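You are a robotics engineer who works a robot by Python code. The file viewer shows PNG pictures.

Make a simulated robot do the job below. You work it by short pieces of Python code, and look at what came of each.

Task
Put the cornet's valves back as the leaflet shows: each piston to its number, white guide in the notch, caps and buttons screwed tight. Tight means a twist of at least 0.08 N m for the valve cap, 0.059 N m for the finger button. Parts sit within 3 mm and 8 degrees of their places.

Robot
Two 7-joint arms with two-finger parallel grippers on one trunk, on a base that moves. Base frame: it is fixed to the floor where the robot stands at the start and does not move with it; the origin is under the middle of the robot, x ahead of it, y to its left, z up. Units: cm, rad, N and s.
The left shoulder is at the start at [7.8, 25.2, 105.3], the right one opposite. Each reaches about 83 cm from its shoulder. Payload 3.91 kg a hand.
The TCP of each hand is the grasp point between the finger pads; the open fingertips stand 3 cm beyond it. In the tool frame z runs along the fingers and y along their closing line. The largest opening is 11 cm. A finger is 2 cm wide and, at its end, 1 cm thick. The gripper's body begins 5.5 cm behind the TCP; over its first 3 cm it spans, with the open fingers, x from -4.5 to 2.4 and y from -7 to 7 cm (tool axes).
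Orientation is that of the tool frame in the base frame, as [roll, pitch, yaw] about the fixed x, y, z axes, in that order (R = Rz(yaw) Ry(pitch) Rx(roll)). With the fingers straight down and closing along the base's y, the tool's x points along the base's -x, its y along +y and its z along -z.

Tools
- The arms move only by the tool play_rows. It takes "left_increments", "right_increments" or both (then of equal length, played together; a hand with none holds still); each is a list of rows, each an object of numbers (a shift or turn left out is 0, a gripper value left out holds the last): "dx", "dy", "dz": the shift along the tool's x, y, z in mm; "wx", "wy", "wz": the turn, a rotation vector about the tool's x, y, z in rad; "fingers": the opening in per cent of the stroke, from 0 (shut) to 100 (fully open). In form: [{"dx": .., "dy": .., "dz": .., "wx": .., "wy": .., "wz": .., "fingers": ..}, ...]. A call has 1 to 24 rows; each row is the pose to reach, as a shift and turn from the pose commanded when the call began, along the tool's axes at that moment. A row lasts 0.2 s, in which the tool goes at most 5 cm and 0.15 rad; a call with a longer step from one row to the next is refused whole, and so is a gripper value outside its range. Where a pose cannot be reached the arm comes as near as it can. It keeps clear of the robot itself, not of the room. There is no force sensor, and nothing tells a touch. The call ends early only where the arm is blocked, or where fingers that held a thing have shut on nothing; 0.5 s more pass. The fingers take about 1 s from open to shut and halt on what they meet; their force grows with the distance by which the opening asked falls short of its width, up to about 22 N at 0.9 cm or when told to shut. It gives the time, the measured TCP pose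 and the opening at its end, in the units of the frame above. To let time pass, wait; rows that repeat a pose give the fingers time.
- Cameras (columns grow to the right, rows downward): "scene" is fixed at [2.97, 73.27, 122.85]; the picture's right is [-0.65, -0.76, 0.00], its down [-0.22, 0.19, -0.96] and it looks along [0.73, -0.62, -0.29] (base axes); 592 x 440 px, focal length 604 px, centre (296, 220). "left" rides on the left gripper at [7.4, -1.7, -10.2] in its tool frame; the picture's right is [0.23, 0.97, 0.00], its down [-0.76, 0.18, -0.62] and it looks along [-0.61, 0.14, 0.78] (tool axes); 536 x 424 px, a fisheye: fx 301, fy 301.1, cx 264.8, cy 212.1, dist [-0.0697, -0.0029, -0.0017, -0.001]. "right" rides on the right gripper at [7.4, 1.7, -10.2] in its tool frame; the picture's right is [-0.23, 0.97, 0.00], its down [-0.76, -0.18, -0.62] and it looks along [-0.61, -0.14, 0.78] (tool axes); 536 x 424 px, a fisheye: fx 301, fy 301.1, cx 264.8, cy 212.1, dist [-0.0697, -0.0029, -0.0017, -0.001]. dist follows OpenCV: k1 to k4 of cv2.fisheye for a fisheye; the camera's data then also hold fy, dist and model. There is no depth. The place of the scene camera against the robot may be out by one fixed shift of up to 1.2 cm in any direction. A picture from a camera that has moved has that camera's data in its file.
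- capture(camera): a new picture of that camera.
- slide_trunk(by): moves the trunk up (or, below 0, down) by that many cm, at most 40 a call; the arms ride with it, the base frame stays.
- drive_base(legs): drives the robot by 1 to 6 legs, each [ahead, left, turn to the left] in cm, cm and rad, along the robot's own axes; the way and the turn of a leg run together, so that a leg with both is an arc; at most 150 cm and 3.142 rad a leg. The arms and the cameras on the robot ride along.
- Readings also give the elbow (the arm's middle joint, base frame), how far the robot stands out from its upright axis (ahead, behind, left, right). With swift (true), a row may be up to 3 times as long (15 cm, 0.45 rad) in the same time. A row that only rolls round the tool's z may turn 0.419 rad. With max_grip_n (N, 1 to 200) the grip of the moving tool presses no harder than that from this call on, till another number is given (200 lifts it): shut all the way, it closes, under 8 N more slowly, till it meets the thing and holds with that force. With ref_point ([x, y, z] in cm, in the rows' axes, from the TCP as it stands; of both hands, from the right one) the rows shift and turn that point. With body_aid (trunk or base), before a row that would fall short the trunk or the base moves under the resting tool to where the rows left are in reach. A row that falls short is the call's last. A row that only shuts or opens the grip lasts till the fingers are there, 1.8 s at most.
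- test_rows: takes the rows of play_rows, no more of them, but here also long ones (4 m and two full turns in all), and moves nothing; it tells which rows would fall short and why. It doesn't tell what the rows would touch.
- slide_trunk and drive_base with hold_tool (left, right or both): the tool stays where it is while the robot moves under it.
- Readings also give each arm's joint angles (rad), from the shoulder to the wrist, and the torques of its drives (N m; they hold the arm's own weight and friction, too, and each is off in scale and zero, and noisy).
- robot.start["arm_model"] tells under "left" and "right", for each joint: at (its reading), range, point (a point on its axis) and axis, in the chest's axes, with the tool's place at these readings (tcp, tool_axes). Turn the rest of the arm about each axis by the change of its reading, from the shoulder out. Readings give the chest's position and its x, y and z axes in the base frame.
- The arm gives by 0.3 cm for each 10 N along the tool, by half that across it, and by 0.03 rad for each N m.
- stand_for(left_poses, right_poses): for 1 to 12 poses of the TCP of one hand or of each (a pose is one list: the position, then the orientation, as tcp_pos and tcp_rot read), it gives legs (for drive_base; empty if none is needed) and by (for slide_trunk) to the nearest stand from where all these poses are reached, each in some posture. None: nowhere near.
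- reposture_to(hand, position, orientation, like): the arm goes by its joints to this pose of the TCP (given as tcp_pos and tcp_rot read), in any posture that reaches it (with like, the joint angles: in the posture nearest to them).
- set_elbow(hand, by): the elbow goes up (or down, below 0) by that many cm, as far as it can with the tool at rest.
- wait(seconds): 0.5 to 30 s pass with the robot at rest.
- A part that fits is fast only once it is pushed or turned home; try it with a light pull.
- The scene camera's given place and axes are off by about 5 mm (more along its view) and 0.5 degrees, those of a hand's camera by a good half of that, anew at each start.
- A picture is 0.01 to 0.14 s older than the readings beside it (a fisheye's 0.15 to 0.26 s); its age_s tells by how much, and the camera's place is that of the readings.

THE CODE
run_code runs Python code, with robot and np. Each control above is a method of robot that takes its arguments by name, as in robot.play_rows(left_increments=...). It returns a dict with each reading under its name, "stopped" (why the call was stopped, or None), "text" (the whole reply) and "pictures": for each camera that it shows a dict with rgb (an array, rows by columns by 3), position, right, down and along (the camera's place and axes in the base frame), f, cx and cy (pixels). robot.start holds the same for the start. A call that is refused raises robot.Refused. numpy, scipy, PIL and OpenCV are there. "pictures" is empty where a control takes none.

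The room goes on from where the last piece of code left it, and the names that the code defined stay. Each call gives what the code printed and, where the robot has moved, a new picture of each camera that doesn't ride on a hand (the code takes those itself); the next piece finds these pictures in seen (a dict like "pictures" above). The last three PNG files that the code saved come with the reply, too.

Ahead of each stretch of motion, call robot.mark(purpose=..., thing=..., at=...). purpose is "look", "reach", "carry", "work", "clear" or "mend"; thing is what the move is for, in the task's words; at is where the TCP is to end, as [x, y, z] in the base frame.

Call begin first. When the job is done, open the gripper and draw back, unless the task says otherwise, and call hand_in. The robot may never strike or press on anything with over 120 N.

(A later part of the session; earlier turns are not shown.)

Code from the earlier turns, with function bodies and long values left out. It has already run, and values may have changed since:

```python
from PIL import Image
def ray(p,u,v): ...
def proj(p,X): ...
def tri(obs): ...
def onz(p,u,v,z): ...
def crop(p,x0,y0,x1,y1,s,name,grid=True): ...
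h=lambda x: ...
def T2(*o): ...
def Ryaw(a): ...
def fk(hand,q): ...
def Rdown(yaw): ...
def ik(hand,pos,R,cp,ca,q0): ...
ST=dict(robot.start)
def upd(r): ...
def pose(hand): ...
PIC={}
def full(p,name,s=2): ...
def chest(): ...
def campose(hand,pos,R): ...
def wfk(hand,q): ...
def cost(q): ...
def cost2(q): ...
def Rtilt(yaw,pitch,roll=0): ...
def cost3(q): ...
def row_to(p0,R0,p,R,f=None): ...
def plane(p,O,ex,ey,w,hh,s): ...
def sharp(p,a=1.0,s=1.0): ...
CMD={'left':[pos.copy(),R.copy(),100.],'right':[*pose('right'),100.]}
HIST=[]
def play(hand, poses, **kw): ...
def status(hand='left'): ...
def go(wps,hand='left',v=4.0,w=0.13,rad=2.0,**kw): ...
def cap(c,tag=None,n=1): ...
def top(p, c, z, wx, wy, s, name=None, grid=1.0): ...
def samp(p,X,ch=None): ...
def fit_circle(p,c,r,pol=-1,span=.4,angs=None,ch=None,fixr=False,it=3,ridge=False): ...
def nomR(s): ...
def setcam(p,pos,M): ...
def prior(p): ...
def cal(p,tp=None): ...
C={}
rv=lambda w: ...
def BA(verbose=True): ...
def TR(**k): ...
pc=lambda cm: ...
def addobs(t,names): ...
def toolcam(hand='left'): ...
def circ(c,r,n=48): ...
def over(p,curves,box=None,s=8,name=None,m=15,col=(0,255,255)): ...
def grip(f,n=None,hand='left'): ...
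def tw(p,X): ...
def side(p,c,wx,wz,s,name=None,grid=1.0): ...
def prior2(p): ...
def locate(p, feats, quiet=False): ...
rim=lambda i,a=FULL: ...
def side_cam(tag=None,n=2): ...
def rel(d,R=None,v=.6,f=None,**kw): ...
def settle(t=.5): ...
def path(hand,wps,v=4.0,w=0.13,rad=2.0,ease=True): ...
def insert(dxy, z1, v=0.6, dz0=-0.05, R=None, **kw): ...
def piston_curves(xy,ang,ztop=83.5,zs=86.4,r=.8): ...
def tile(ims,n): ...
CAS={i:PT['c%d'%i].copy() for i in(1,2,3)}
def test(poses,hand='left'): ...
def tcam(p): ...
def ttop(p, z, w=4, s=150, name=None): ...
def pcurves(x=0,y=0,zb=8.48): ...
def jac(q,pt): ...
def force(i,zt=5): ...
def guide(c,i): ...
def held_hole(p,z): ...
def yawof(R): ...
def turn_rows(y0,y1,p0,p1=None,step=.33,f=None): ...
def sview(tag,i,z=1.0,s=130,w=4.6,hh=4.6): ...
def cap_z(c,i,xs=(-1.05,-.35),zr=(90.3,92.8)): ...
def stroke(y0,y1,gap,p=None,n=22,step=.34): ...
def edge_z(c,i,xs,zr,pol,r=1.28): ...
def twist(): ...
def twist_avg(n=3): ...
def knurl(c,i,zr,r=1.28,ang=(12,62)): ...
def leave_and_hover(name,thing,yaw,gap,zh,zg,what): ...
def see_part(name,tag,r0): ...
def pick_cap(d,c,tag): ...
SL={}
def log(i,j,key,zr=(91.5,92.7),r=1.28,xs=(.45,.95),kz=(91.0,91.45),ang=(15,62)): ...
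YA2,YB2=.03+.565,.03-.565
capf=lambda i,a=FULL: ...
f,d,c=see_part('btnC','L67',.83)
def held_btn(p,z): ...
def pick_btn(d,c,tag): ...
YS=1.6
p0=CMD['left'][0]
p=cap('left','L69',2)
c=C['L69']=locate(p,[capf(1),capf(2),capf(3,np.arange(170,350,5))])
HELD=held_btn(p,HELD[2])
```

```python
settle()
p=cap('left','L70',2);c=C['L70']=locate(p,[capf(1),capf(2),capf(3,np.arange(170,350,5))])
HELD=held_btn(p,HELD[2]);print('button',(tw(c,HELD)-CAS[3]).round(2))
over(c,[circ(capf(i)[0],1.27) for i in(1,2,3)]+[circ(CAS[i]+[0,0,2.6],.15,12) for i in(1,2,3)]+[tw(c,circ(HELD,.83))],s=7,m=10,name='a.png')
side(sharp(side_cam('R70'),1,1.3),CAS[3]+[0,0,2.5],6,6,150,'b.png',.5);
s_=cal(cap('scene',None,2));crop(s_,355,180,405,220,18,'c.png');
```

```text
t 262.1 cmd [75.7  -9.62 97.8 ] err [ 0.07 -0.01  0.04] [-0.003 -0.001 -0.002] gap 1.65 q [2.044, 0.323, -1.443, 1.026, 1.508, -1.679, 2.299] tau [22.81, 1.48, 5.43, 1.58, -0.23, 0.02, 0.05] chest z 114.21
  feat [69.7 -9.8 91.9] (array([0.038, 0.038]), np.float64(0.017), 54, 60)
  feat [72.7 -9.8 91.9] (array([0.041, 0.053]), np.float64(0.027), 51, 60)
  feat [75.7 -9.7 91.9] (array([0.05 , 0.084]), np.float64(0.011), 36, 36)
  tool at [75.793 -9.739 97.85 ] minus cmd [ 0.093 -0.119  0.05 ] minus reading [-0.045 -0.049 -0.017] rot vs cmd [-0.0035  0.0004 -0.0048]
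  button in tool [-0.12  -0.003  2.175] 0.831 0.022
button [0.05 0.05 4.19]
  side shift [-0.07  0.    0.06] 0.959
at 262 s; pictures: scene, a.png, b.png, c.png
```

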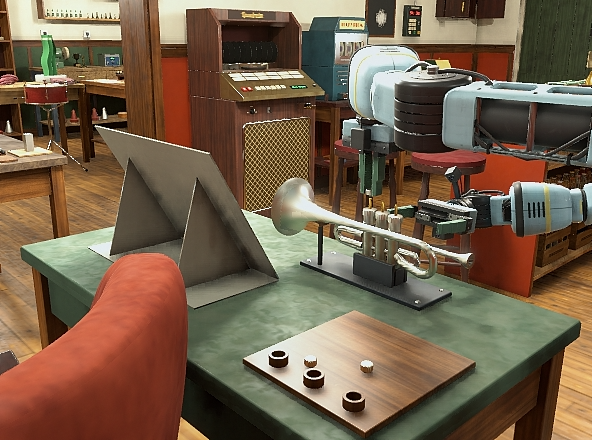

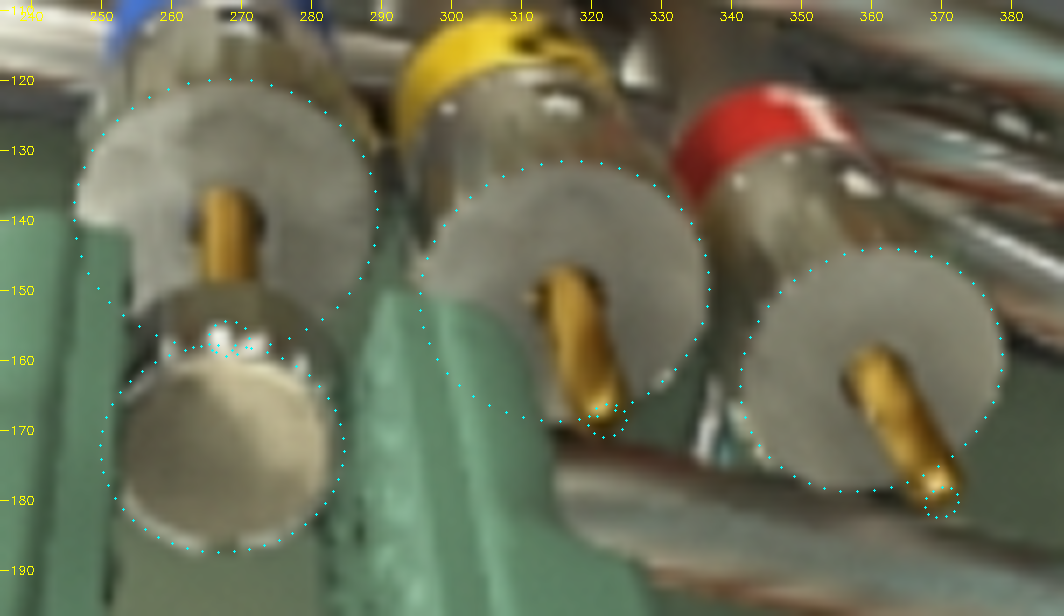

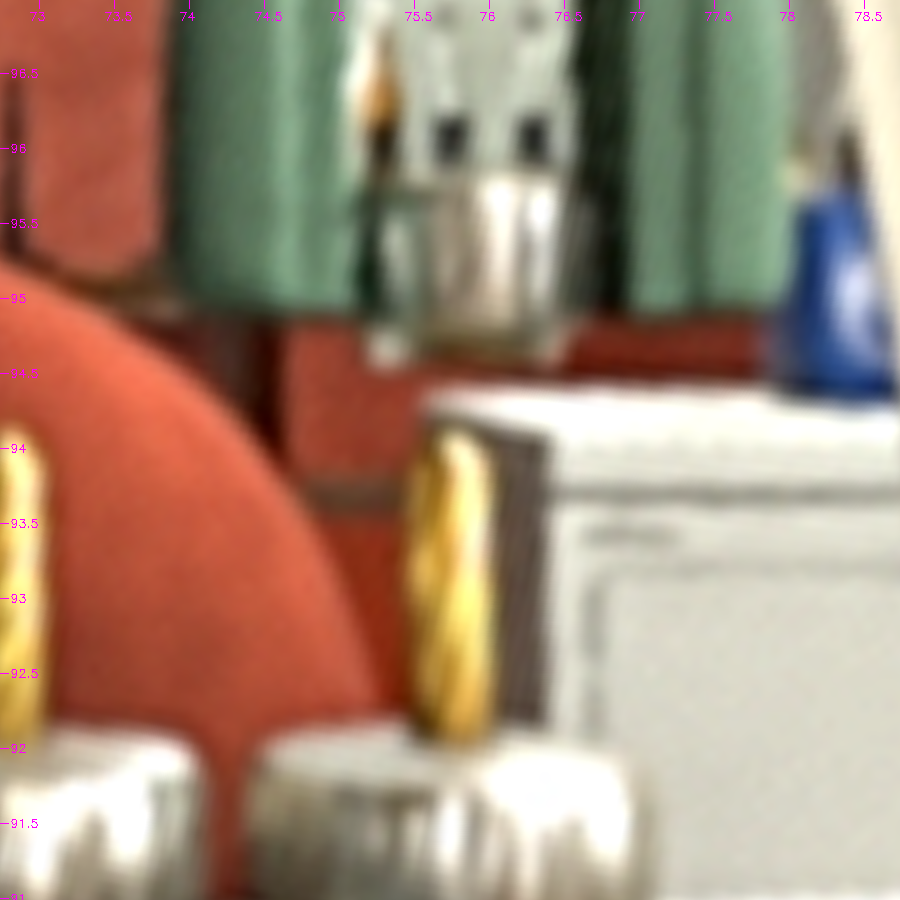

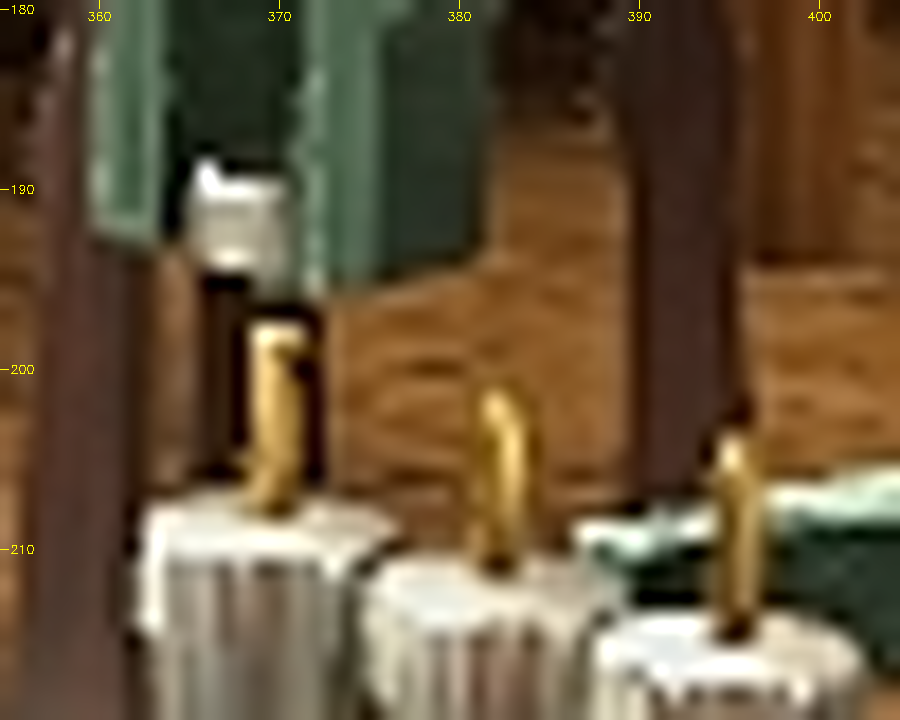

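```python
insert([-.08,-.02],96.6,v=.3,dz0=-.12);force(3,3)
p=cap('left','L71',2);c=C['L71']=locate(p,[capf(1),capf(2),capf(3,np.arange(170,350,5))])
H2=held_btn(p,HELD[2]);print('button',(tw(c,H2)-CAS[3]).round(2))
over(c,[circ(capf(i)[0],1.27) for i in(1,2,3)]+[tw(c,circ(HELD,.83))],s=7,m=10,name='a.png')
side(sharp(side_cam('R71'),1,1.3),CAS[3]+[0,0,2.5],6,6,150,'b.png',.5);
```

```text
t 263.6 cmd [75.62 -9.64 96.6 ] err [ 0.12 -0.03  0.37] [-0.005 -0.003 -0.004] gap 1.65 q [2.058, 0.339, -1.485, 1.051, 1.536, -1.646, 2.311] tau [18.97, 1.99, 4.22, 1.5, -0.12, -0.21, 0.09] chest z 113.79
  force on hand [ 1.2 -0.6  5.1] twist -0.01
  feat [69.7 -9.8 91.9] (array([ 0.057, -0.006]), np.float64(0.018), 53, 60)
  feat [72.7 -9.8 91.9] (array([ 0.012, -0.056]), np.float64(0.045), 49, 60)
  feat [75.7 -9.7 91.9] (array([0.044, 0.047]), np.float64(0.012), 28, 36)
  tool at [75.668 -9.687 96.932] minus cmd [ 0.048 -0.047  0.332] minus reading [-0.044 -0.02   0.007] rot vs cmd [-0.0055 -0.0022 -0.006 ]
  button in tool [-0.123 -0.     2.175] 0.826 0.024
button [-0.07  0.1   3.27]
  side shift [-0.07  0.    0.05] 0.959
at 264 s; pictures: scene, a.png, b.png
```

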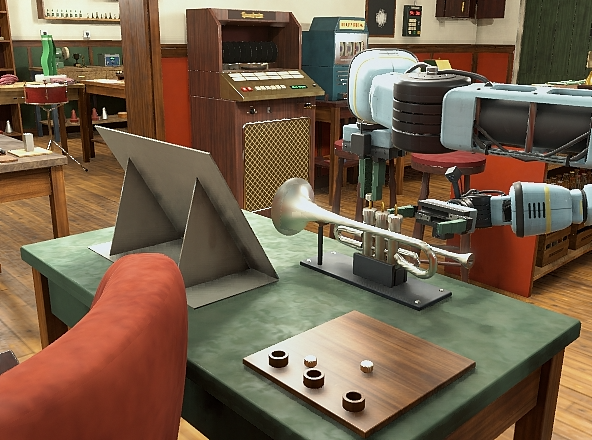

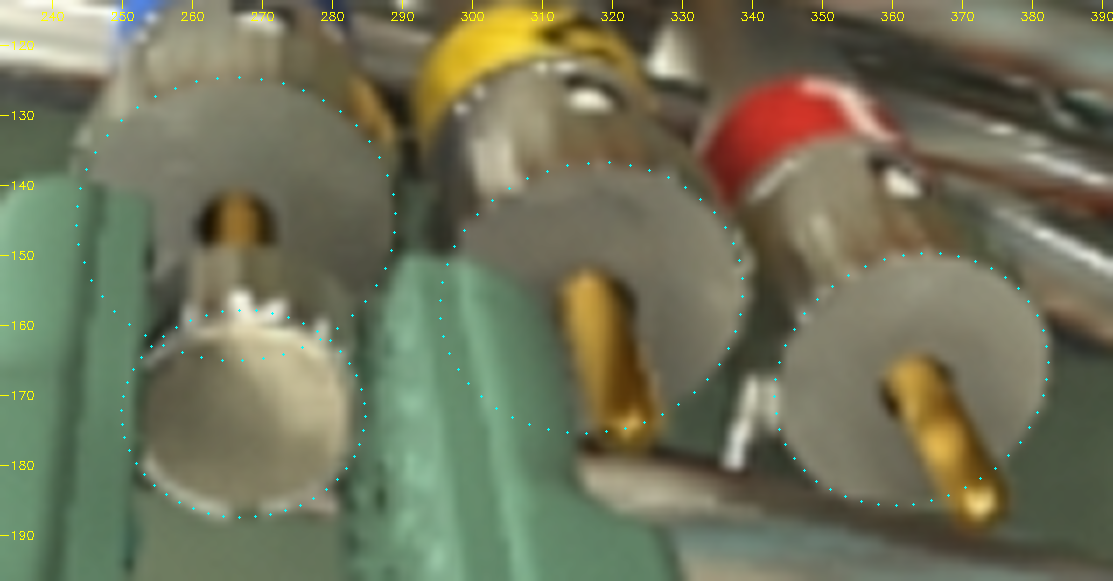

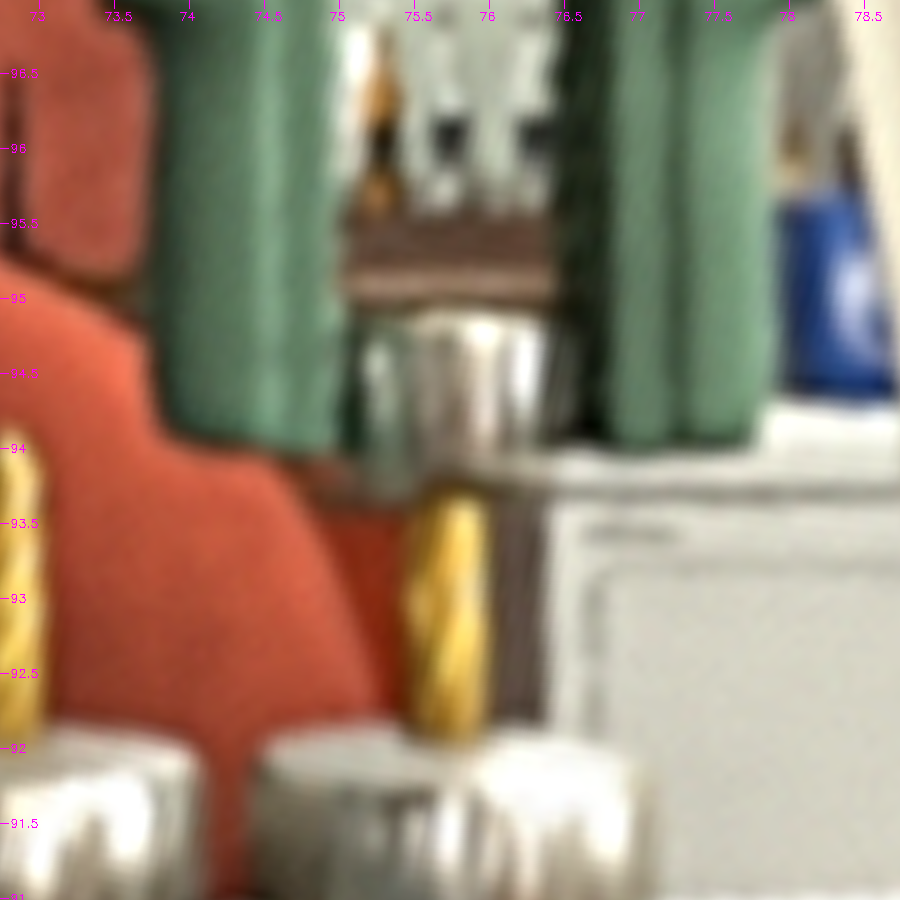

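```python
YAW={'v':YS}
def roll(seq,n=22,step=.41,dry=False):
    # seq of ('y',yaw) | ('f',gap cm); pure rolls about the tool's z
    rows=[];y=y0=YAW['v'];f=None
    for kind,val in seq:
        if kind=='f': f=pc(val);rows.append({'wz':float(y0-y),'fingers':float(f)})
        else:
            m=int(np.ceil(abs(val-y)/step));rows+=[{'wz':float(y0-(y+(val-y)*(j+1)/m))} for j in range(m)];y=val
    if dry: return print(len(rows),robot.test_rows(left_increments=rows)['text'])
    r=upd(robot.play_rows(left_increments=rows,max_grip_n=n));YAW['v']=y
    CMD['left'][1]=Rdown(y)
    if f is not None: CMD['left'][2]=f
    HIST.append(('left',CMD['left'][0].copy(),CMD['left'][1].copy(),*pose('left'),dict(ST)))
    if r['stopped']: print('STOPPED',r['text'])
    status();return r
roll([('y',-3.55)],dry=True)
def btn_z(c,i): return edge_z(c,i,(-.15,.35),(94.3,95.4),-1,.8)
print(btn_z(C['R71'],3))
robot.mark(purpose='work',thing='screw finger button 3 tight',at=[75.65,-9.65,96.8])
roll([('y',1.6-np.pi+.05)],step=.39);force(3,3);side_cam('R72');print('twist',twist(),'top',btn_z(C['R72'],3))
Image.fromarray(tile([sview(t,3,1.2,w=5,hh=7,s=110) for t in('R71','R72')],2)).save('b.png')
```

```text
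13 every row is in reach
94.9
t 265.6 cmd [75.62 -9.64 96.6 ] err [0.07 0.08 0.33] [ 0.006 -0.     0.006] gap 1.65 q [2.054, 0.33, -1.494, 1.037, 1.534, -1.648, -0.775] tau [18.82, -0.21, 4.72, 1.66, 0.16, 0.21, 0.06] chest z 114.07
  force on hand [0.6 1.8 5.4] twist -0.04
  side shift [-0.04  0.    0.02] 0.963
twist 0.02500000000000001 top 94.89
at 266 s; pictures: scene, b.png
```

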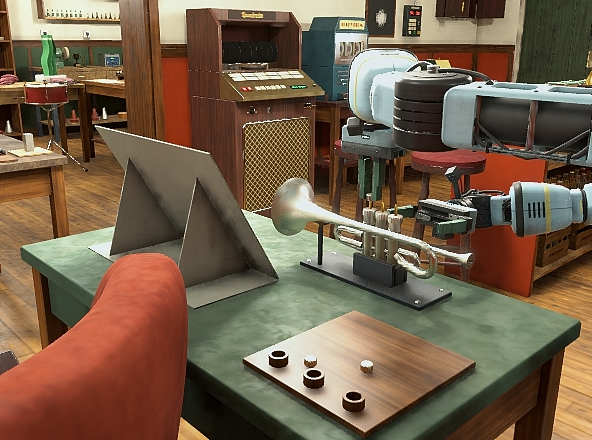

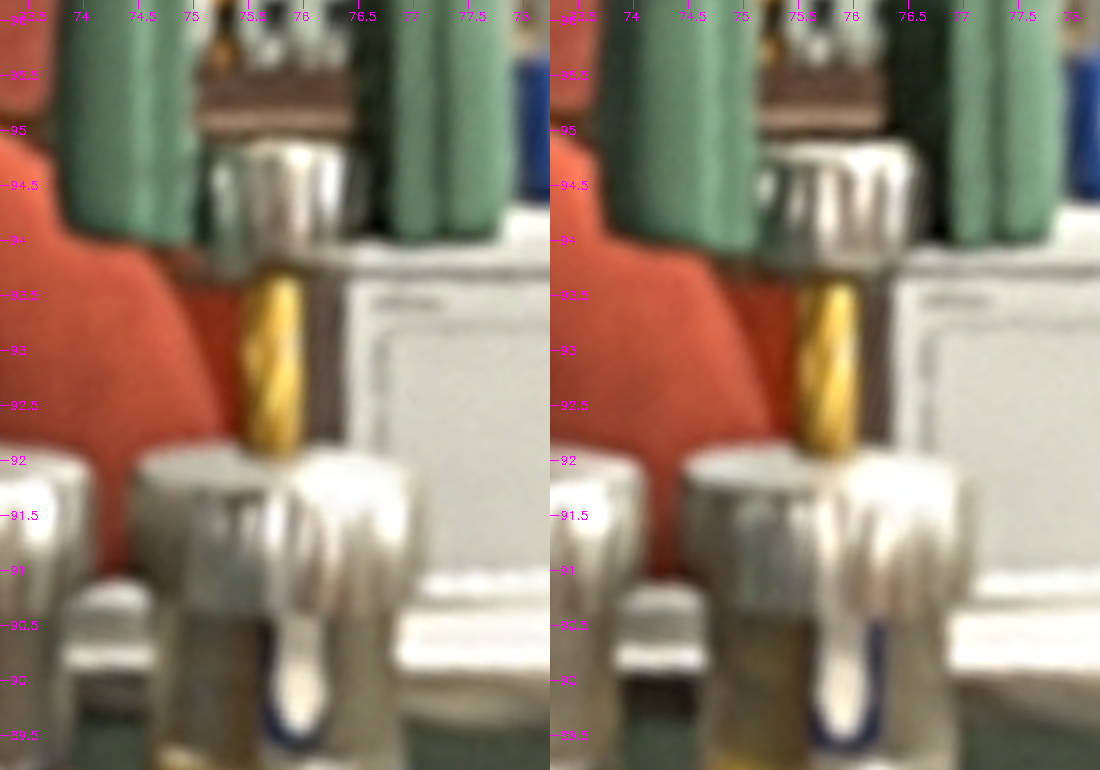

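```python
roll([('y',-3.55)]);force(3,3);side_cam('R73');print('twist',twist())
Image.fromarray(tile([sview(t,3,1.2,w=5,hh=7,s=110) for t in('R72','R73')],2)).save('b.png')
```

```text
t 267.4 cmd [75.62 -9.64 96.6 ] err [0.06 0.06 0.3 ] [-0.003 -0.006  0.001] gap 1.65 q [2.065, 0.34, -1.511, 1.052, 1.552, -1.628, -2.831] tau [18.55, 1.84, 4.09, 1.25, -0.07, -0.45, 0.05] chest z 114.04
  force on hand [ 2.1 -1.1  5.3] twist -0.05
  side shift [-0.04  0.    0.06] 0.96
twist 0.035
at 267 s; pictures: scene, b.png
```

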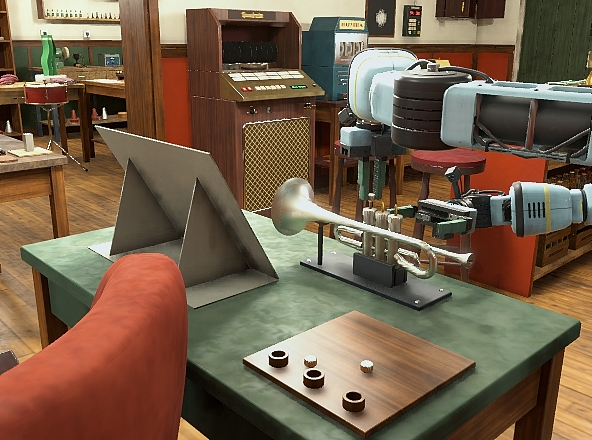

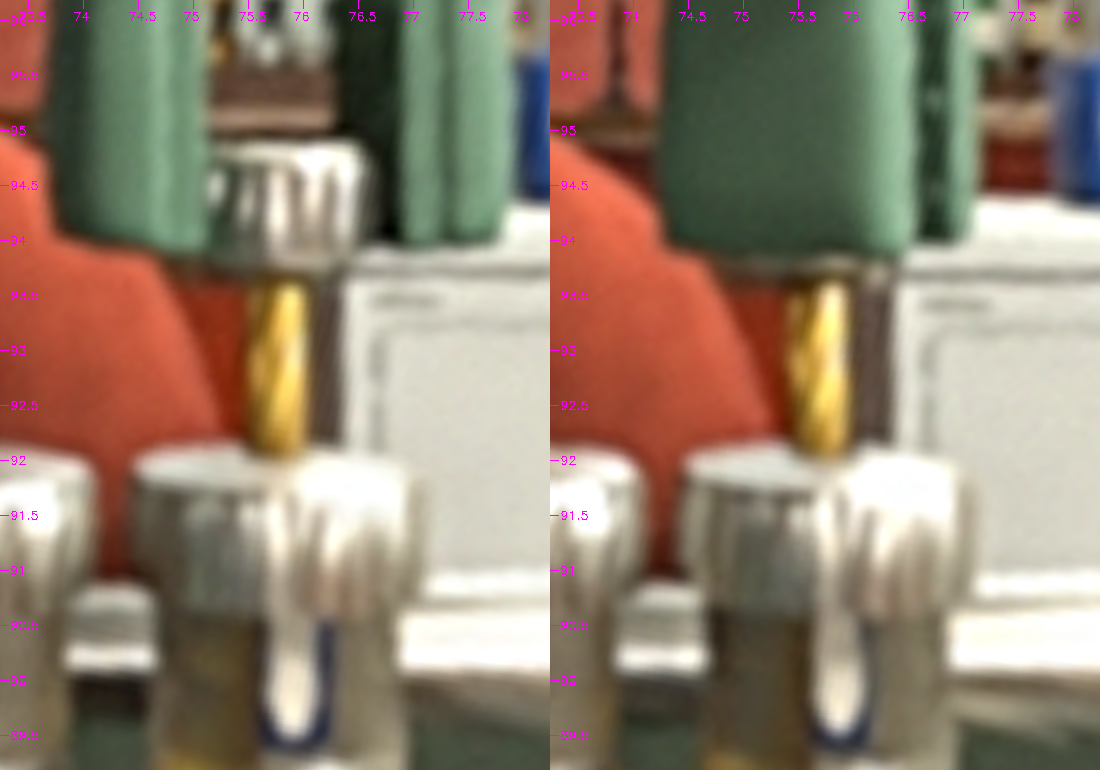

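```python
def btn_b(c,i): return edge_z(c,i,(-.05,.15),(93.1,94.1),-1,.26)
print([btn_b(C[t],3) for t in('R71','R72','R73')])
def shift(p): play('left',[(np.array(p,float),CMD['left'][1],None)])
shift([75.68,-9.62,96.85])
roll([('f',2.45),('y',2.15),('f',0)]);force(3,3);side_cam('R74')
roll([('y',-3.55)]);force(3,3);side_cam('R75');print('twist',twist(),[btn_b(C[t],3) for t in('R74','R75')])
Image.fromarray(tile([sview(t,3,1.2,w=4,hh=7,s=110) for t in('R73','R74','R75')],3)).save('b.png')
```

```text
[np.float64(93.655), np.float64(93.59), np.float64(93.605)]
t 272.1 cmd [75.68 -9.62 96.85] err [-0.06 -0.01 -0.01] [ 0.001 -0.002  0.003] gap 1.69 q [2.053, 0.339, -1.475, 1.054, 1.524, -1.655, 2.871] tau [22.36, 1.03, 5.74, 1.49, -0.21, 0.05, 0.03] chest z 113.8
  force on hand [ 0.1  0.  -0.1] twist -0.07
  side shift [-0.07  0.    0.05] 0.962
t 275.4 cmd [75.68 -9.62 96.85] err [ 0.   -0.07  0.01] [ 0.002 -0.001 -0.007] gap 1.69 q [2.058, 0.333, -1.492, 1.045, 1.534, -1.646, -2.84] tau [21.8, 1.8, 6.1, 1.84, -0.17, 0.06, 0.02] chest z 113.95
  force on hand [ 0.2  0.1 -0. ] twist -0.08
  side shift [-0.08  0.    0.08] 0.961
twist 0.065 [np.float64(93.615), np.float64(93.585)]
at 275 s; pictures: scene, b.png
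```

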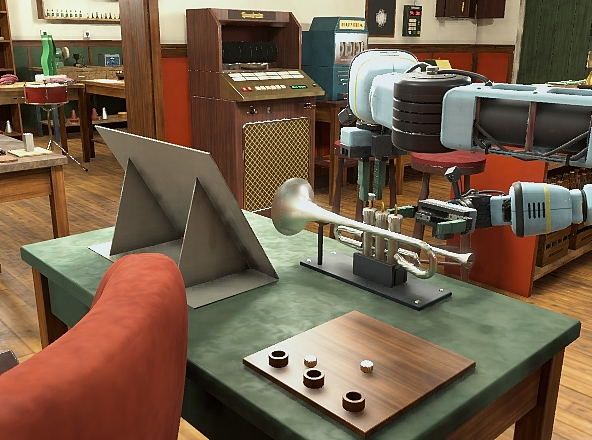

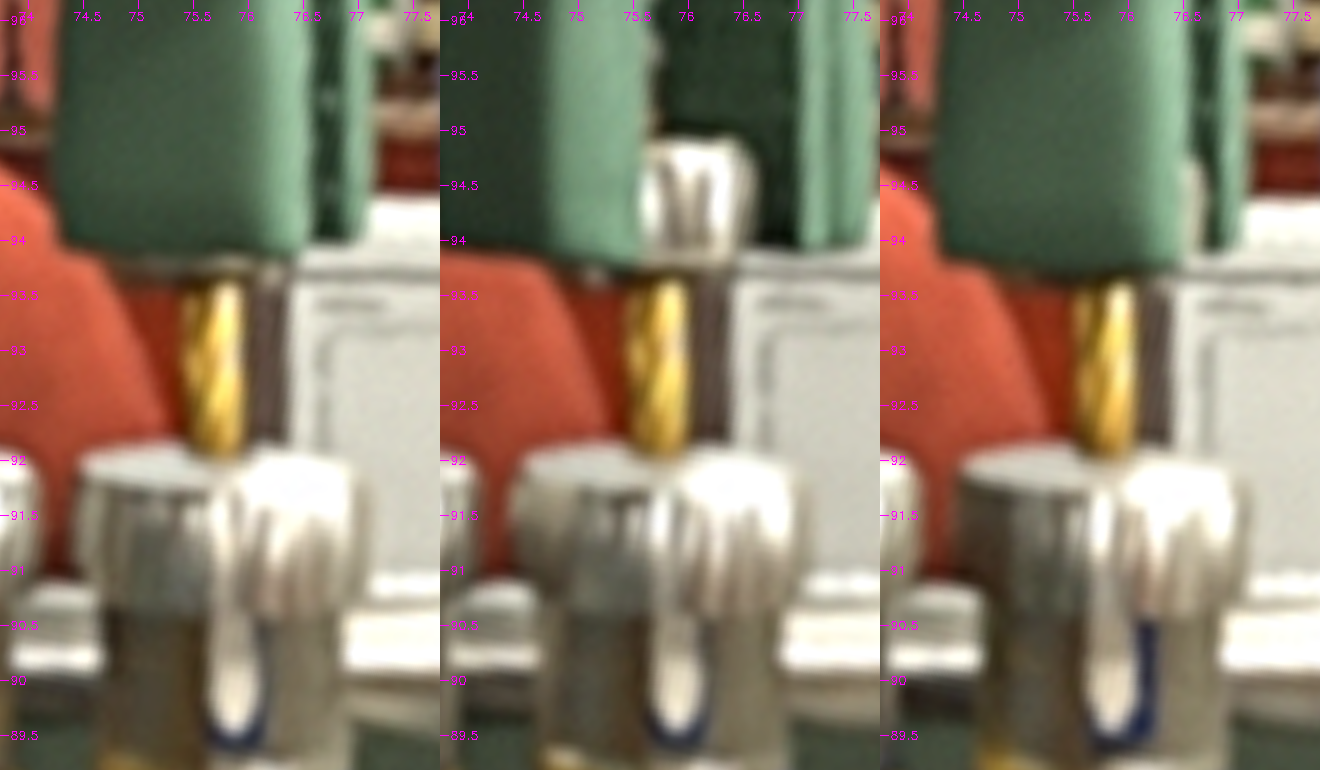

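```python
def btn_t(c,i): return edge_z(c,i,(.1,.45),(94.3,95.4),-1,.8)
roll([('f',2.45),('y',2.15),('f',0)]);force(3,3);side_cam('R76');print('top',[btn_t(C[t],3) for t in('R71','R72','R74','R76')])
roll([('y',-1.15)]);force(3,3);side_cam('R77');print('twist',twist(),'top',btn_t(C['R77'],3))
Image.fromarray(tile([sview(t,3,1.2,w=4,hh=7,s=110) for t in('R74','R76','R77')],3)).save('b.png')
```

```text
t 279.5 cmd [75.68 -9.62 96.85] err [ 0.15  0.12 -0.06] [-0.002  0.005  0.004] gap 1.69 q [2.049, 0.332, -1.475, 1.037, 1.527, -1.656, 2.862] tau [22.53, 0.82, 5.53, 1.59, -0.12, 0.0, 0.03] chest z 113.96
  force on hand [ 0.5  0.2 -0.1] twist -0.07
  side shift [-0.06  0.    0.06] 0.961
top [np.float64(94.885), np.float64(94.89), np.float64(94.905), np.float64(94.835)]
t 282.0 cmd [75.68 -9.62 96.85] err [-0.01  0.06  0.01] [-0.    -0.004 -0.004] gap 1.69 q [2.054, 0.34, -1.484, 1.056, 1.527, -1.648, -0.435] tau [21.19, 1.32, 5.85, 1.86, 0.21, -0.48, 0.07] chest z 113.94
  force on hand [ 3.1 -0.2  0.1] twist -0.03
  side shift [-0.08  0.    0.05] 0.96
twist 0.015 top 94.81
at 282 s; pictures: scene, b.png
```

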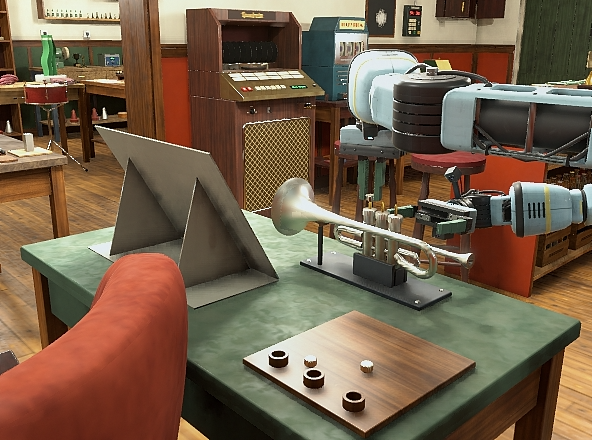

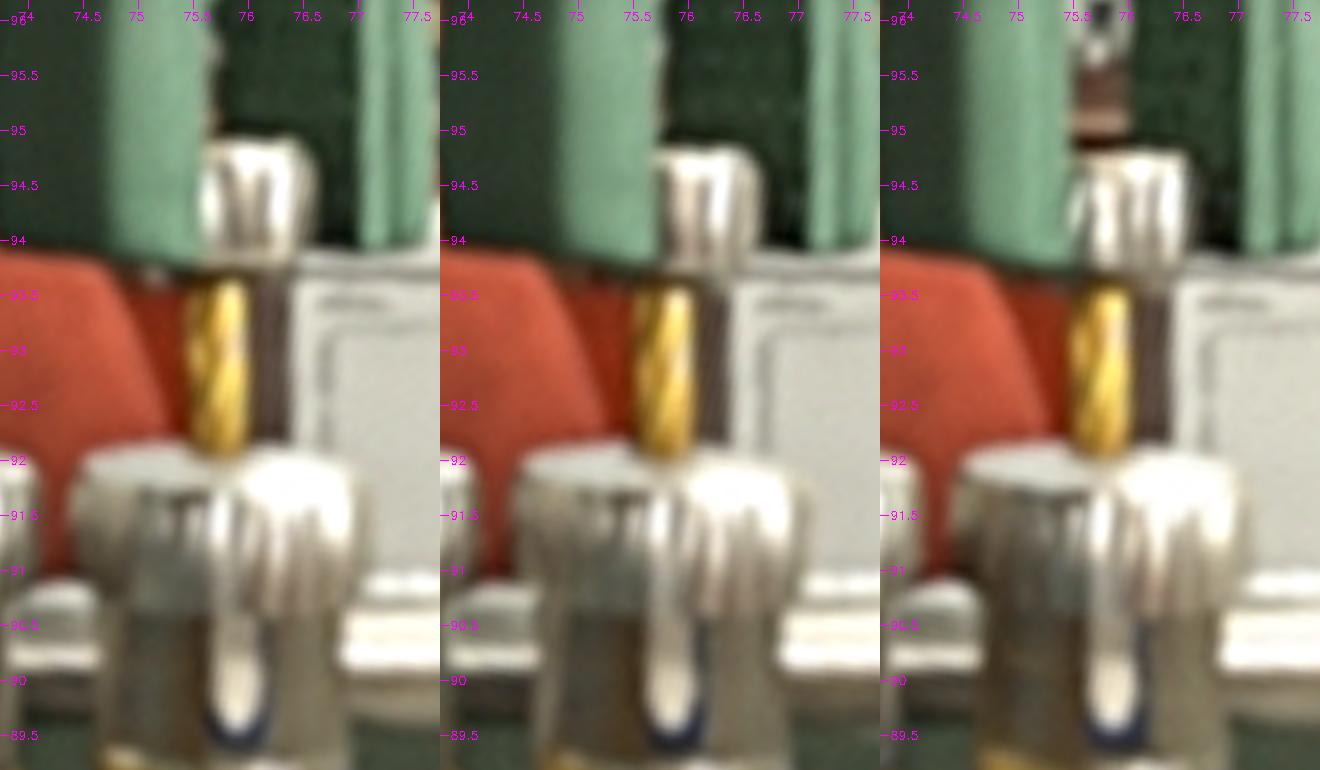

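```python
roll([('y',-3.55)]);force(3,3);side_cam('R78');print('twist',twist(),btn_b(C['R78'],3))
Image.fromarray(tile([sview(t,3,1.2,w=4,hh=7,s=110) for t in('R75','R77','R78')],3)).save('b.png')
```

```text
t 283.5 cmd [75.68 -9.62 96.85] err [-0.01  0.06  0.01] [-0.    -0.004 -0.002] gap 1.69 q [2.063, 0.34, -1.496, 1.054, 1.539, -1.644, -2.831] tau [21.69, 2.05, 5.88, 1.37, -0.27, -0.26, 0.11] chest z 113.79
  force on hand [ 0.9 -1.1 -0.1] twist 0.01
  side shift [-0.09  0.    0.07] 0.959
twist -0.024999999999999994 93.555
at 284 s; pictures: scene, b.png
```

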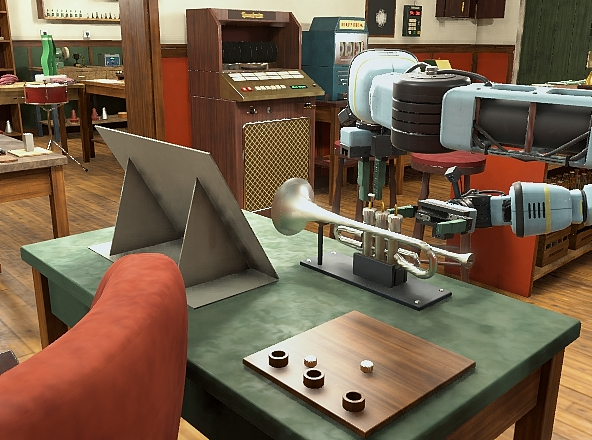

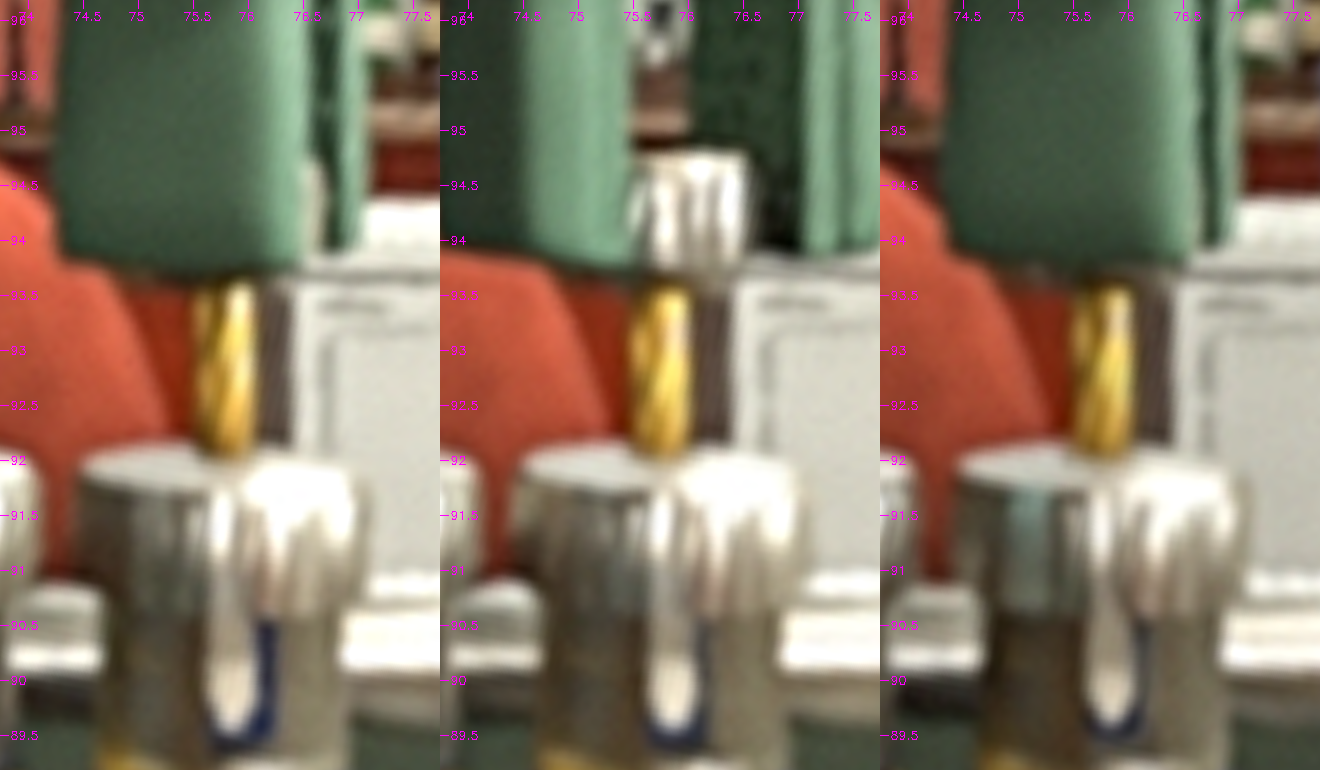

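```python
roll([('f',2.45),('y',2.15),('f',0)]);force(3,3);side_cam('R79')
roll([('y',-1.15)]);force(3,3);side_cam('R80');print('twist',twist(),'top',[btn_t(C[t],3) for t in('R74','R76','R77','R79','R80')])
Image.fromarray(tile([sview(t,3,1.2,w=3.2,hh=7,s=120) for t in('R76','R77','R79','R80')],4)).save('b.png')
```

```text
t 287.7 cmd [75.68 -9.62 96.85] err [ 0.03  0.01 -0.02] [ 0.002  0.001 -0.003] gap 1.64 q [2.039, 0.33, -1.459, 1.038, 1.51, -1.663, 2.857] tau [22.67, 1.13, 5.76, 1.4, -0.17, 0.04, 0.05] chest z 114.01
  force on hand [ 0.2  0.  -0.5] twist -0.05
  side shift [-0.06  0.    0.06] 0.96
t 290.0 cmd [75.68 -9.62 96.85] err [0.21 0.08 0.04] [-0.     0.003  0.007] gap 1.64 q [2.065, 0.332, -1.504, 1.038, 1.548, -1.641, -0.433] tau [22.12, 0.86, 5.43, 1.66, -0.16, 0.05, -0.1] chest z 114.08
  force on hand [0.2 0.2 0.5] twist -0.2
  side shift [-0.07  0.    0.06] 0.96
twist 0.185 top [np.float64(94.905), np.float64(94.835), np.float64(94.81), np.float64(94.78), np.float64(94.76)]
at 290 s; pictures: scene, b.png
```

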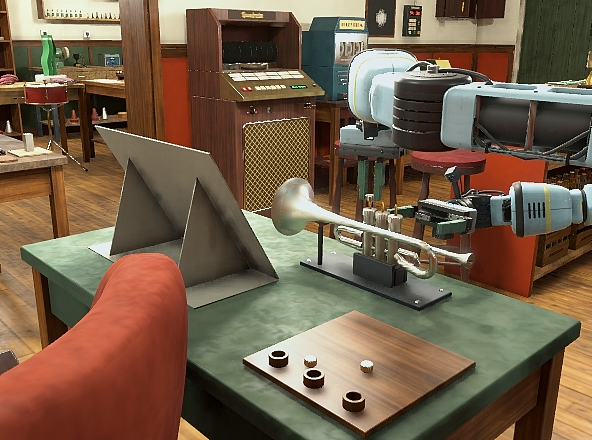

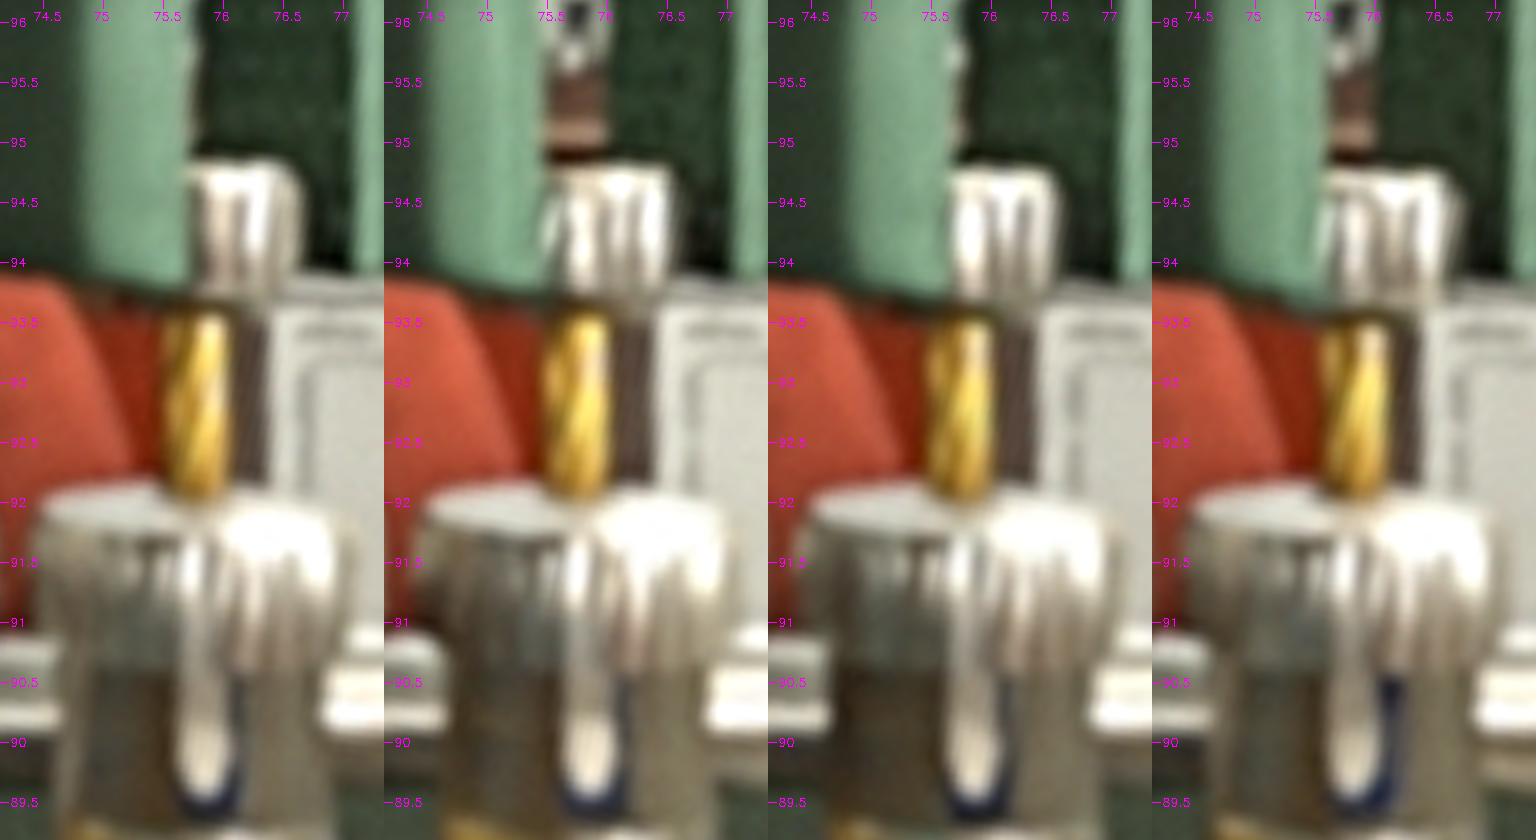

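```python
def guide2(c,i):
    xs=np.linspace(-.6,.6,241);X,Z=np.meshgrid(xs,np.linspace(90.1,90.35,8))
    v,_=samp(c,np.stack([CAS[i][0]+X,0*X+CAS[i][1]-1.07,Z],-1));v=v.mean(0);j=v.argmax();th=(v.max()+np.percentile(v,20))/2
    a=j
    while a>0 and v[a]>th:a-=1
    b=j
    while b<240 and v[b]>th:b+=1
    g=(xs[a]+xs[b])/2
    X,Z=np.meshgrid(xs,np.linspace(92.35,92.7,8));v,_=samp(c,np.stack([CAS[i][0]+X,0*X+CAS[i][1],Z],-1),lambda im:im[...,1]-im[...,2]);v=v.mean(0);m=xs[v>(v.max()*.4+v.min()*.6)];s=(m.min()+m.max())/2
    return round(g,3),round(xs[b]-xs[a],2),round(s,3),round(np.degrees((g-s)/1.07)-1.7,1)
roll([('y',-1.42)]);force(3,3);side_cam('R81');print('twist',twist(),btn_t(C['R81'],3))
for t in('R39','R67','R71','R77','R80','R81'): print(t,[guide2(C[t],i) for i in(1,2,3)])
Image.fromarray(tile([sview(t,3,1.2,w=3.2,hh=7,s=120) for t in('R79','R80','R81')],3)).save('b.png')
```

```text
t 290.6 cmd [75.68 -9.62 96.85] err [0.22 0.06 0.04] [ 0.    -0.003  0.002] gap 1.69 q [2.059, 0.333, -1.494, 1.042, 1.536, -1.646, -0.705] tau [21.37, 0.27, 6.1, 1.88, 0.1, -0.14, -0.04] chest z 114.08
  force on hand [1.7 0.7 0.2] twist -0.14
  side shift [-0.07  0.    0.07] 0.96
twist 0.125 94.76
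R39 [(np.float64(0.055), np.float64(0.41), np.float64(0.03), np.float64(-0.4)), (np.float64(0.085), np.float64(0.41), np.float64(0.05), np.float64(0.2)), (np.float64(0.108), np.float64(0.42), np.float64(0.013), np.float64(3.4))]
R67 [(np.float64(0.073), np.float64(0.4), np.float64(0.018), np.float64(1.2)), (np.float64(0.095), np.float64(0.42), np.float64(0.073), np.float64(-0.5)), (np.float64(0.118), np.float64(0.42), np.float64(0.025), np.float64(3.3))]
R71 [(np.float64(0.063), np.float64(0.4), np.float64(0.023), np.float64(0.4)), (np.float64(0.083), np.float64(0.42), np.float64(0.063), np.float64(-0.6)), (np.float64(0.065), np.float64(0.43), np.float64(0.0), np.float64(1.8))]
R77 [(np.float64(0.073), np.float64(0.39), np.float64(0.03), np.float64(0.6)), (np.float64(0.095), np.float64(0.42), np.float64(0.07), np.float64(-0.4)), (np.float64(-0.035), np.float64(0.4), np.float64(0.015), np.float64(-4.4))]
R80 [(np.float64(0.063), np.float64(0.4), np.float64(0.03), np.float64(0.0)), (np.float64(0.088), np.float64(0.42), np.float64(0.06), np.float64(-0.2)), (np.float64(-0.055), np.float64(0.4), np.float64(0.098), np.float64(-9.9))]
R81 [(np.float64(0.063), np.float64(0.42), np.float64(0.025), np.float64(0.3)), (np.float64(0.083), np.float64(0.42), np.float64(0.058), np.float64(-0.4)), (np.float64(-0.06), np.float64(0.39), np.float64(0.098), np.float64(-10.1))]
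at 291 s; pictures: scene, b.png
```

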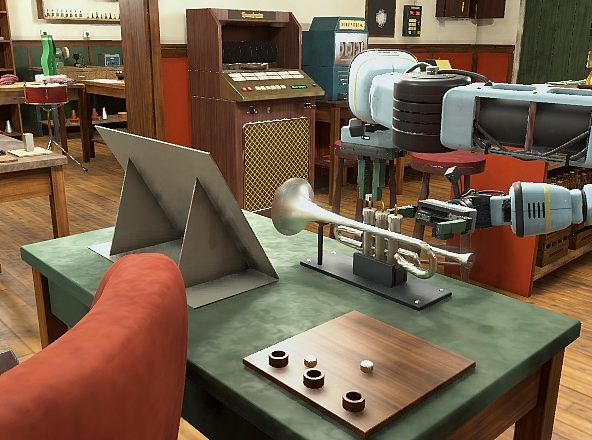

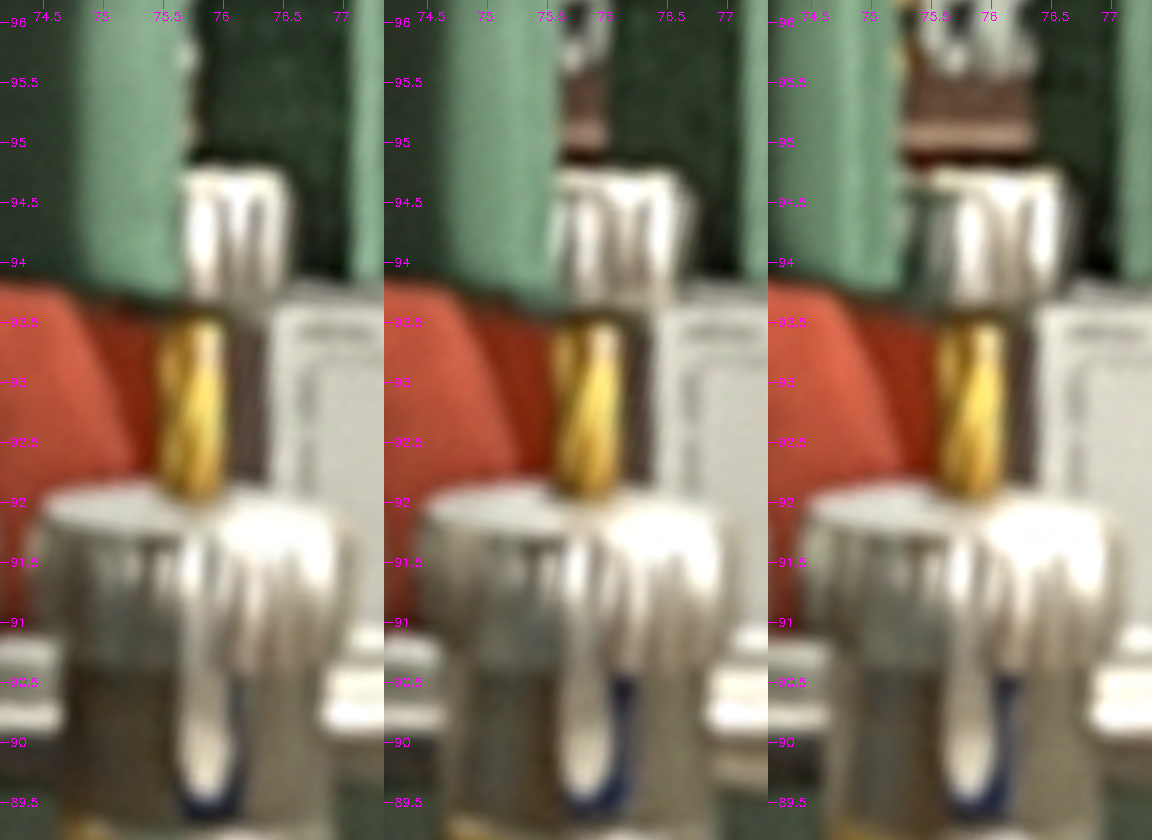

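```python
robot.mark(purpose='work',thing='centre the guide of piston 3 in its notch',at=[75.68,-9.62,96.85])
roll([('y',-1.28)],step=.07);force(3,3);side_cam('R82');print('twist',twist(),btn_t(C['R82'],3),guide2(C['R82'],3))
Image.fromarray(tile([sview(t,3,1.2,w=3.2,hh=7,s=120) for t in('R81','R82')],2)).save('b.png')
```

```text
t 291.4 cmd [75.68 -9.62 96.85] err [ 0.01 -0.02 -0.1 ] [ 0.002 -0.003  0.   ] gap 1.67 q [2.054, 0.335, -1.487, 1.049, 1.529, -1.648, -0.564] tau [22.1, 1.78, 6.12, 1.44, -0.3, 0.14, 0.12] chest z 114.08
  force on hand [-0.5 -0.1 -0.2] twist 0.02
  side shift [-0.07  0.    0.06] 0.959
twist -0.03499999999999999 94.76 (np.float64(-0.032), np.float64(0.42), np.float64(0.015), np.float64(-4.2))
at 291 s; pictures: scene, b.png
```

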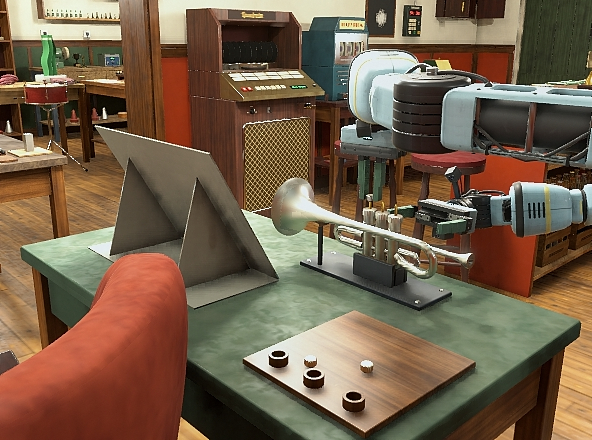

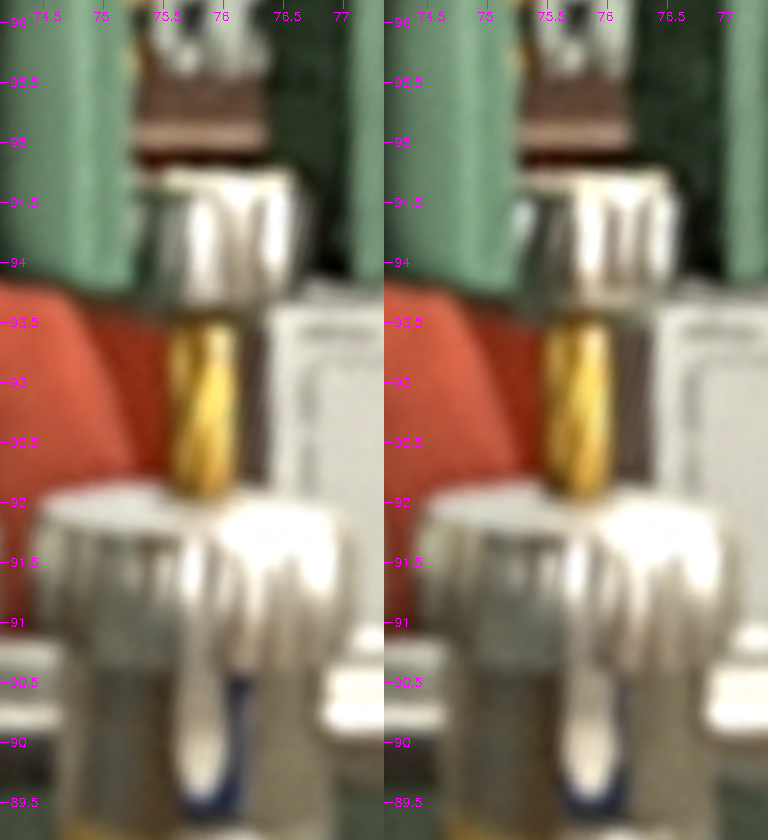

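```python
roll([('y',-1.24)])
leave_and_hover('btnA','second finger button',.3,3.2,84.0,82.4,'finger button 3')
f,d,c=see_part('btnA','L83',.83)
c2=side_cam('R83',3);side(sharp(c2,1,1.3),CAS[2]+[0,0,1],9.4,7,120,'b.png');print([guide2(c2,i) for i in(1,2,3)],btn_t(c2,3))
```

```text
t 291.8 cmd [75.68 -9.62 96.85] err [ 0.02 -0.01 -0.1 ] [ 0.004 -0.002 -0.004] gap 1.67 q [2.054, 0.335, -1.485, 1.049, 1.527, -1.649, -0.529] tau [21.93, 0.96, 6.05, 1.4, -0.35, -0.07, 0.06] chest z 114.08
18 every row is in reach
t 296.3 cmd [51.47 17.12 84.  ] err [ 0.01  0.17 -0.02] [-0.001 -0.001 -0.004] gap 3.08 q [1.81, 1.421, -1.637, 2.039, 1.398, -1.316, 0.941] tau [9.86, 4.38, 6.54, 1.8, -0.33, 0.12, 0.11] chest z 114.04
(array([51.48577162, 17.19464396, 80.15677943]), np.float64(0.8343293771195514), np.float64(0.008753870610093528), 60) part-tool [ 0.034 -0.078 -3.785] tool z 83.9421752690154
  side shift [-0.07  0.    0.08] 0.959
[(np.float64(0.063), np.float64(0.4), np.float64(0.028), np.float64(0.2)), (np.float64(0.085), np.float64(0.43), np.float64(0.055), np.float64(-0.1)), (np.float64(0.02), np.float64(0.43), np.float64(-0.01), np.float64(-0.1))] 94.76
at 296 s; pictures: scene, a.png, b.png
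```

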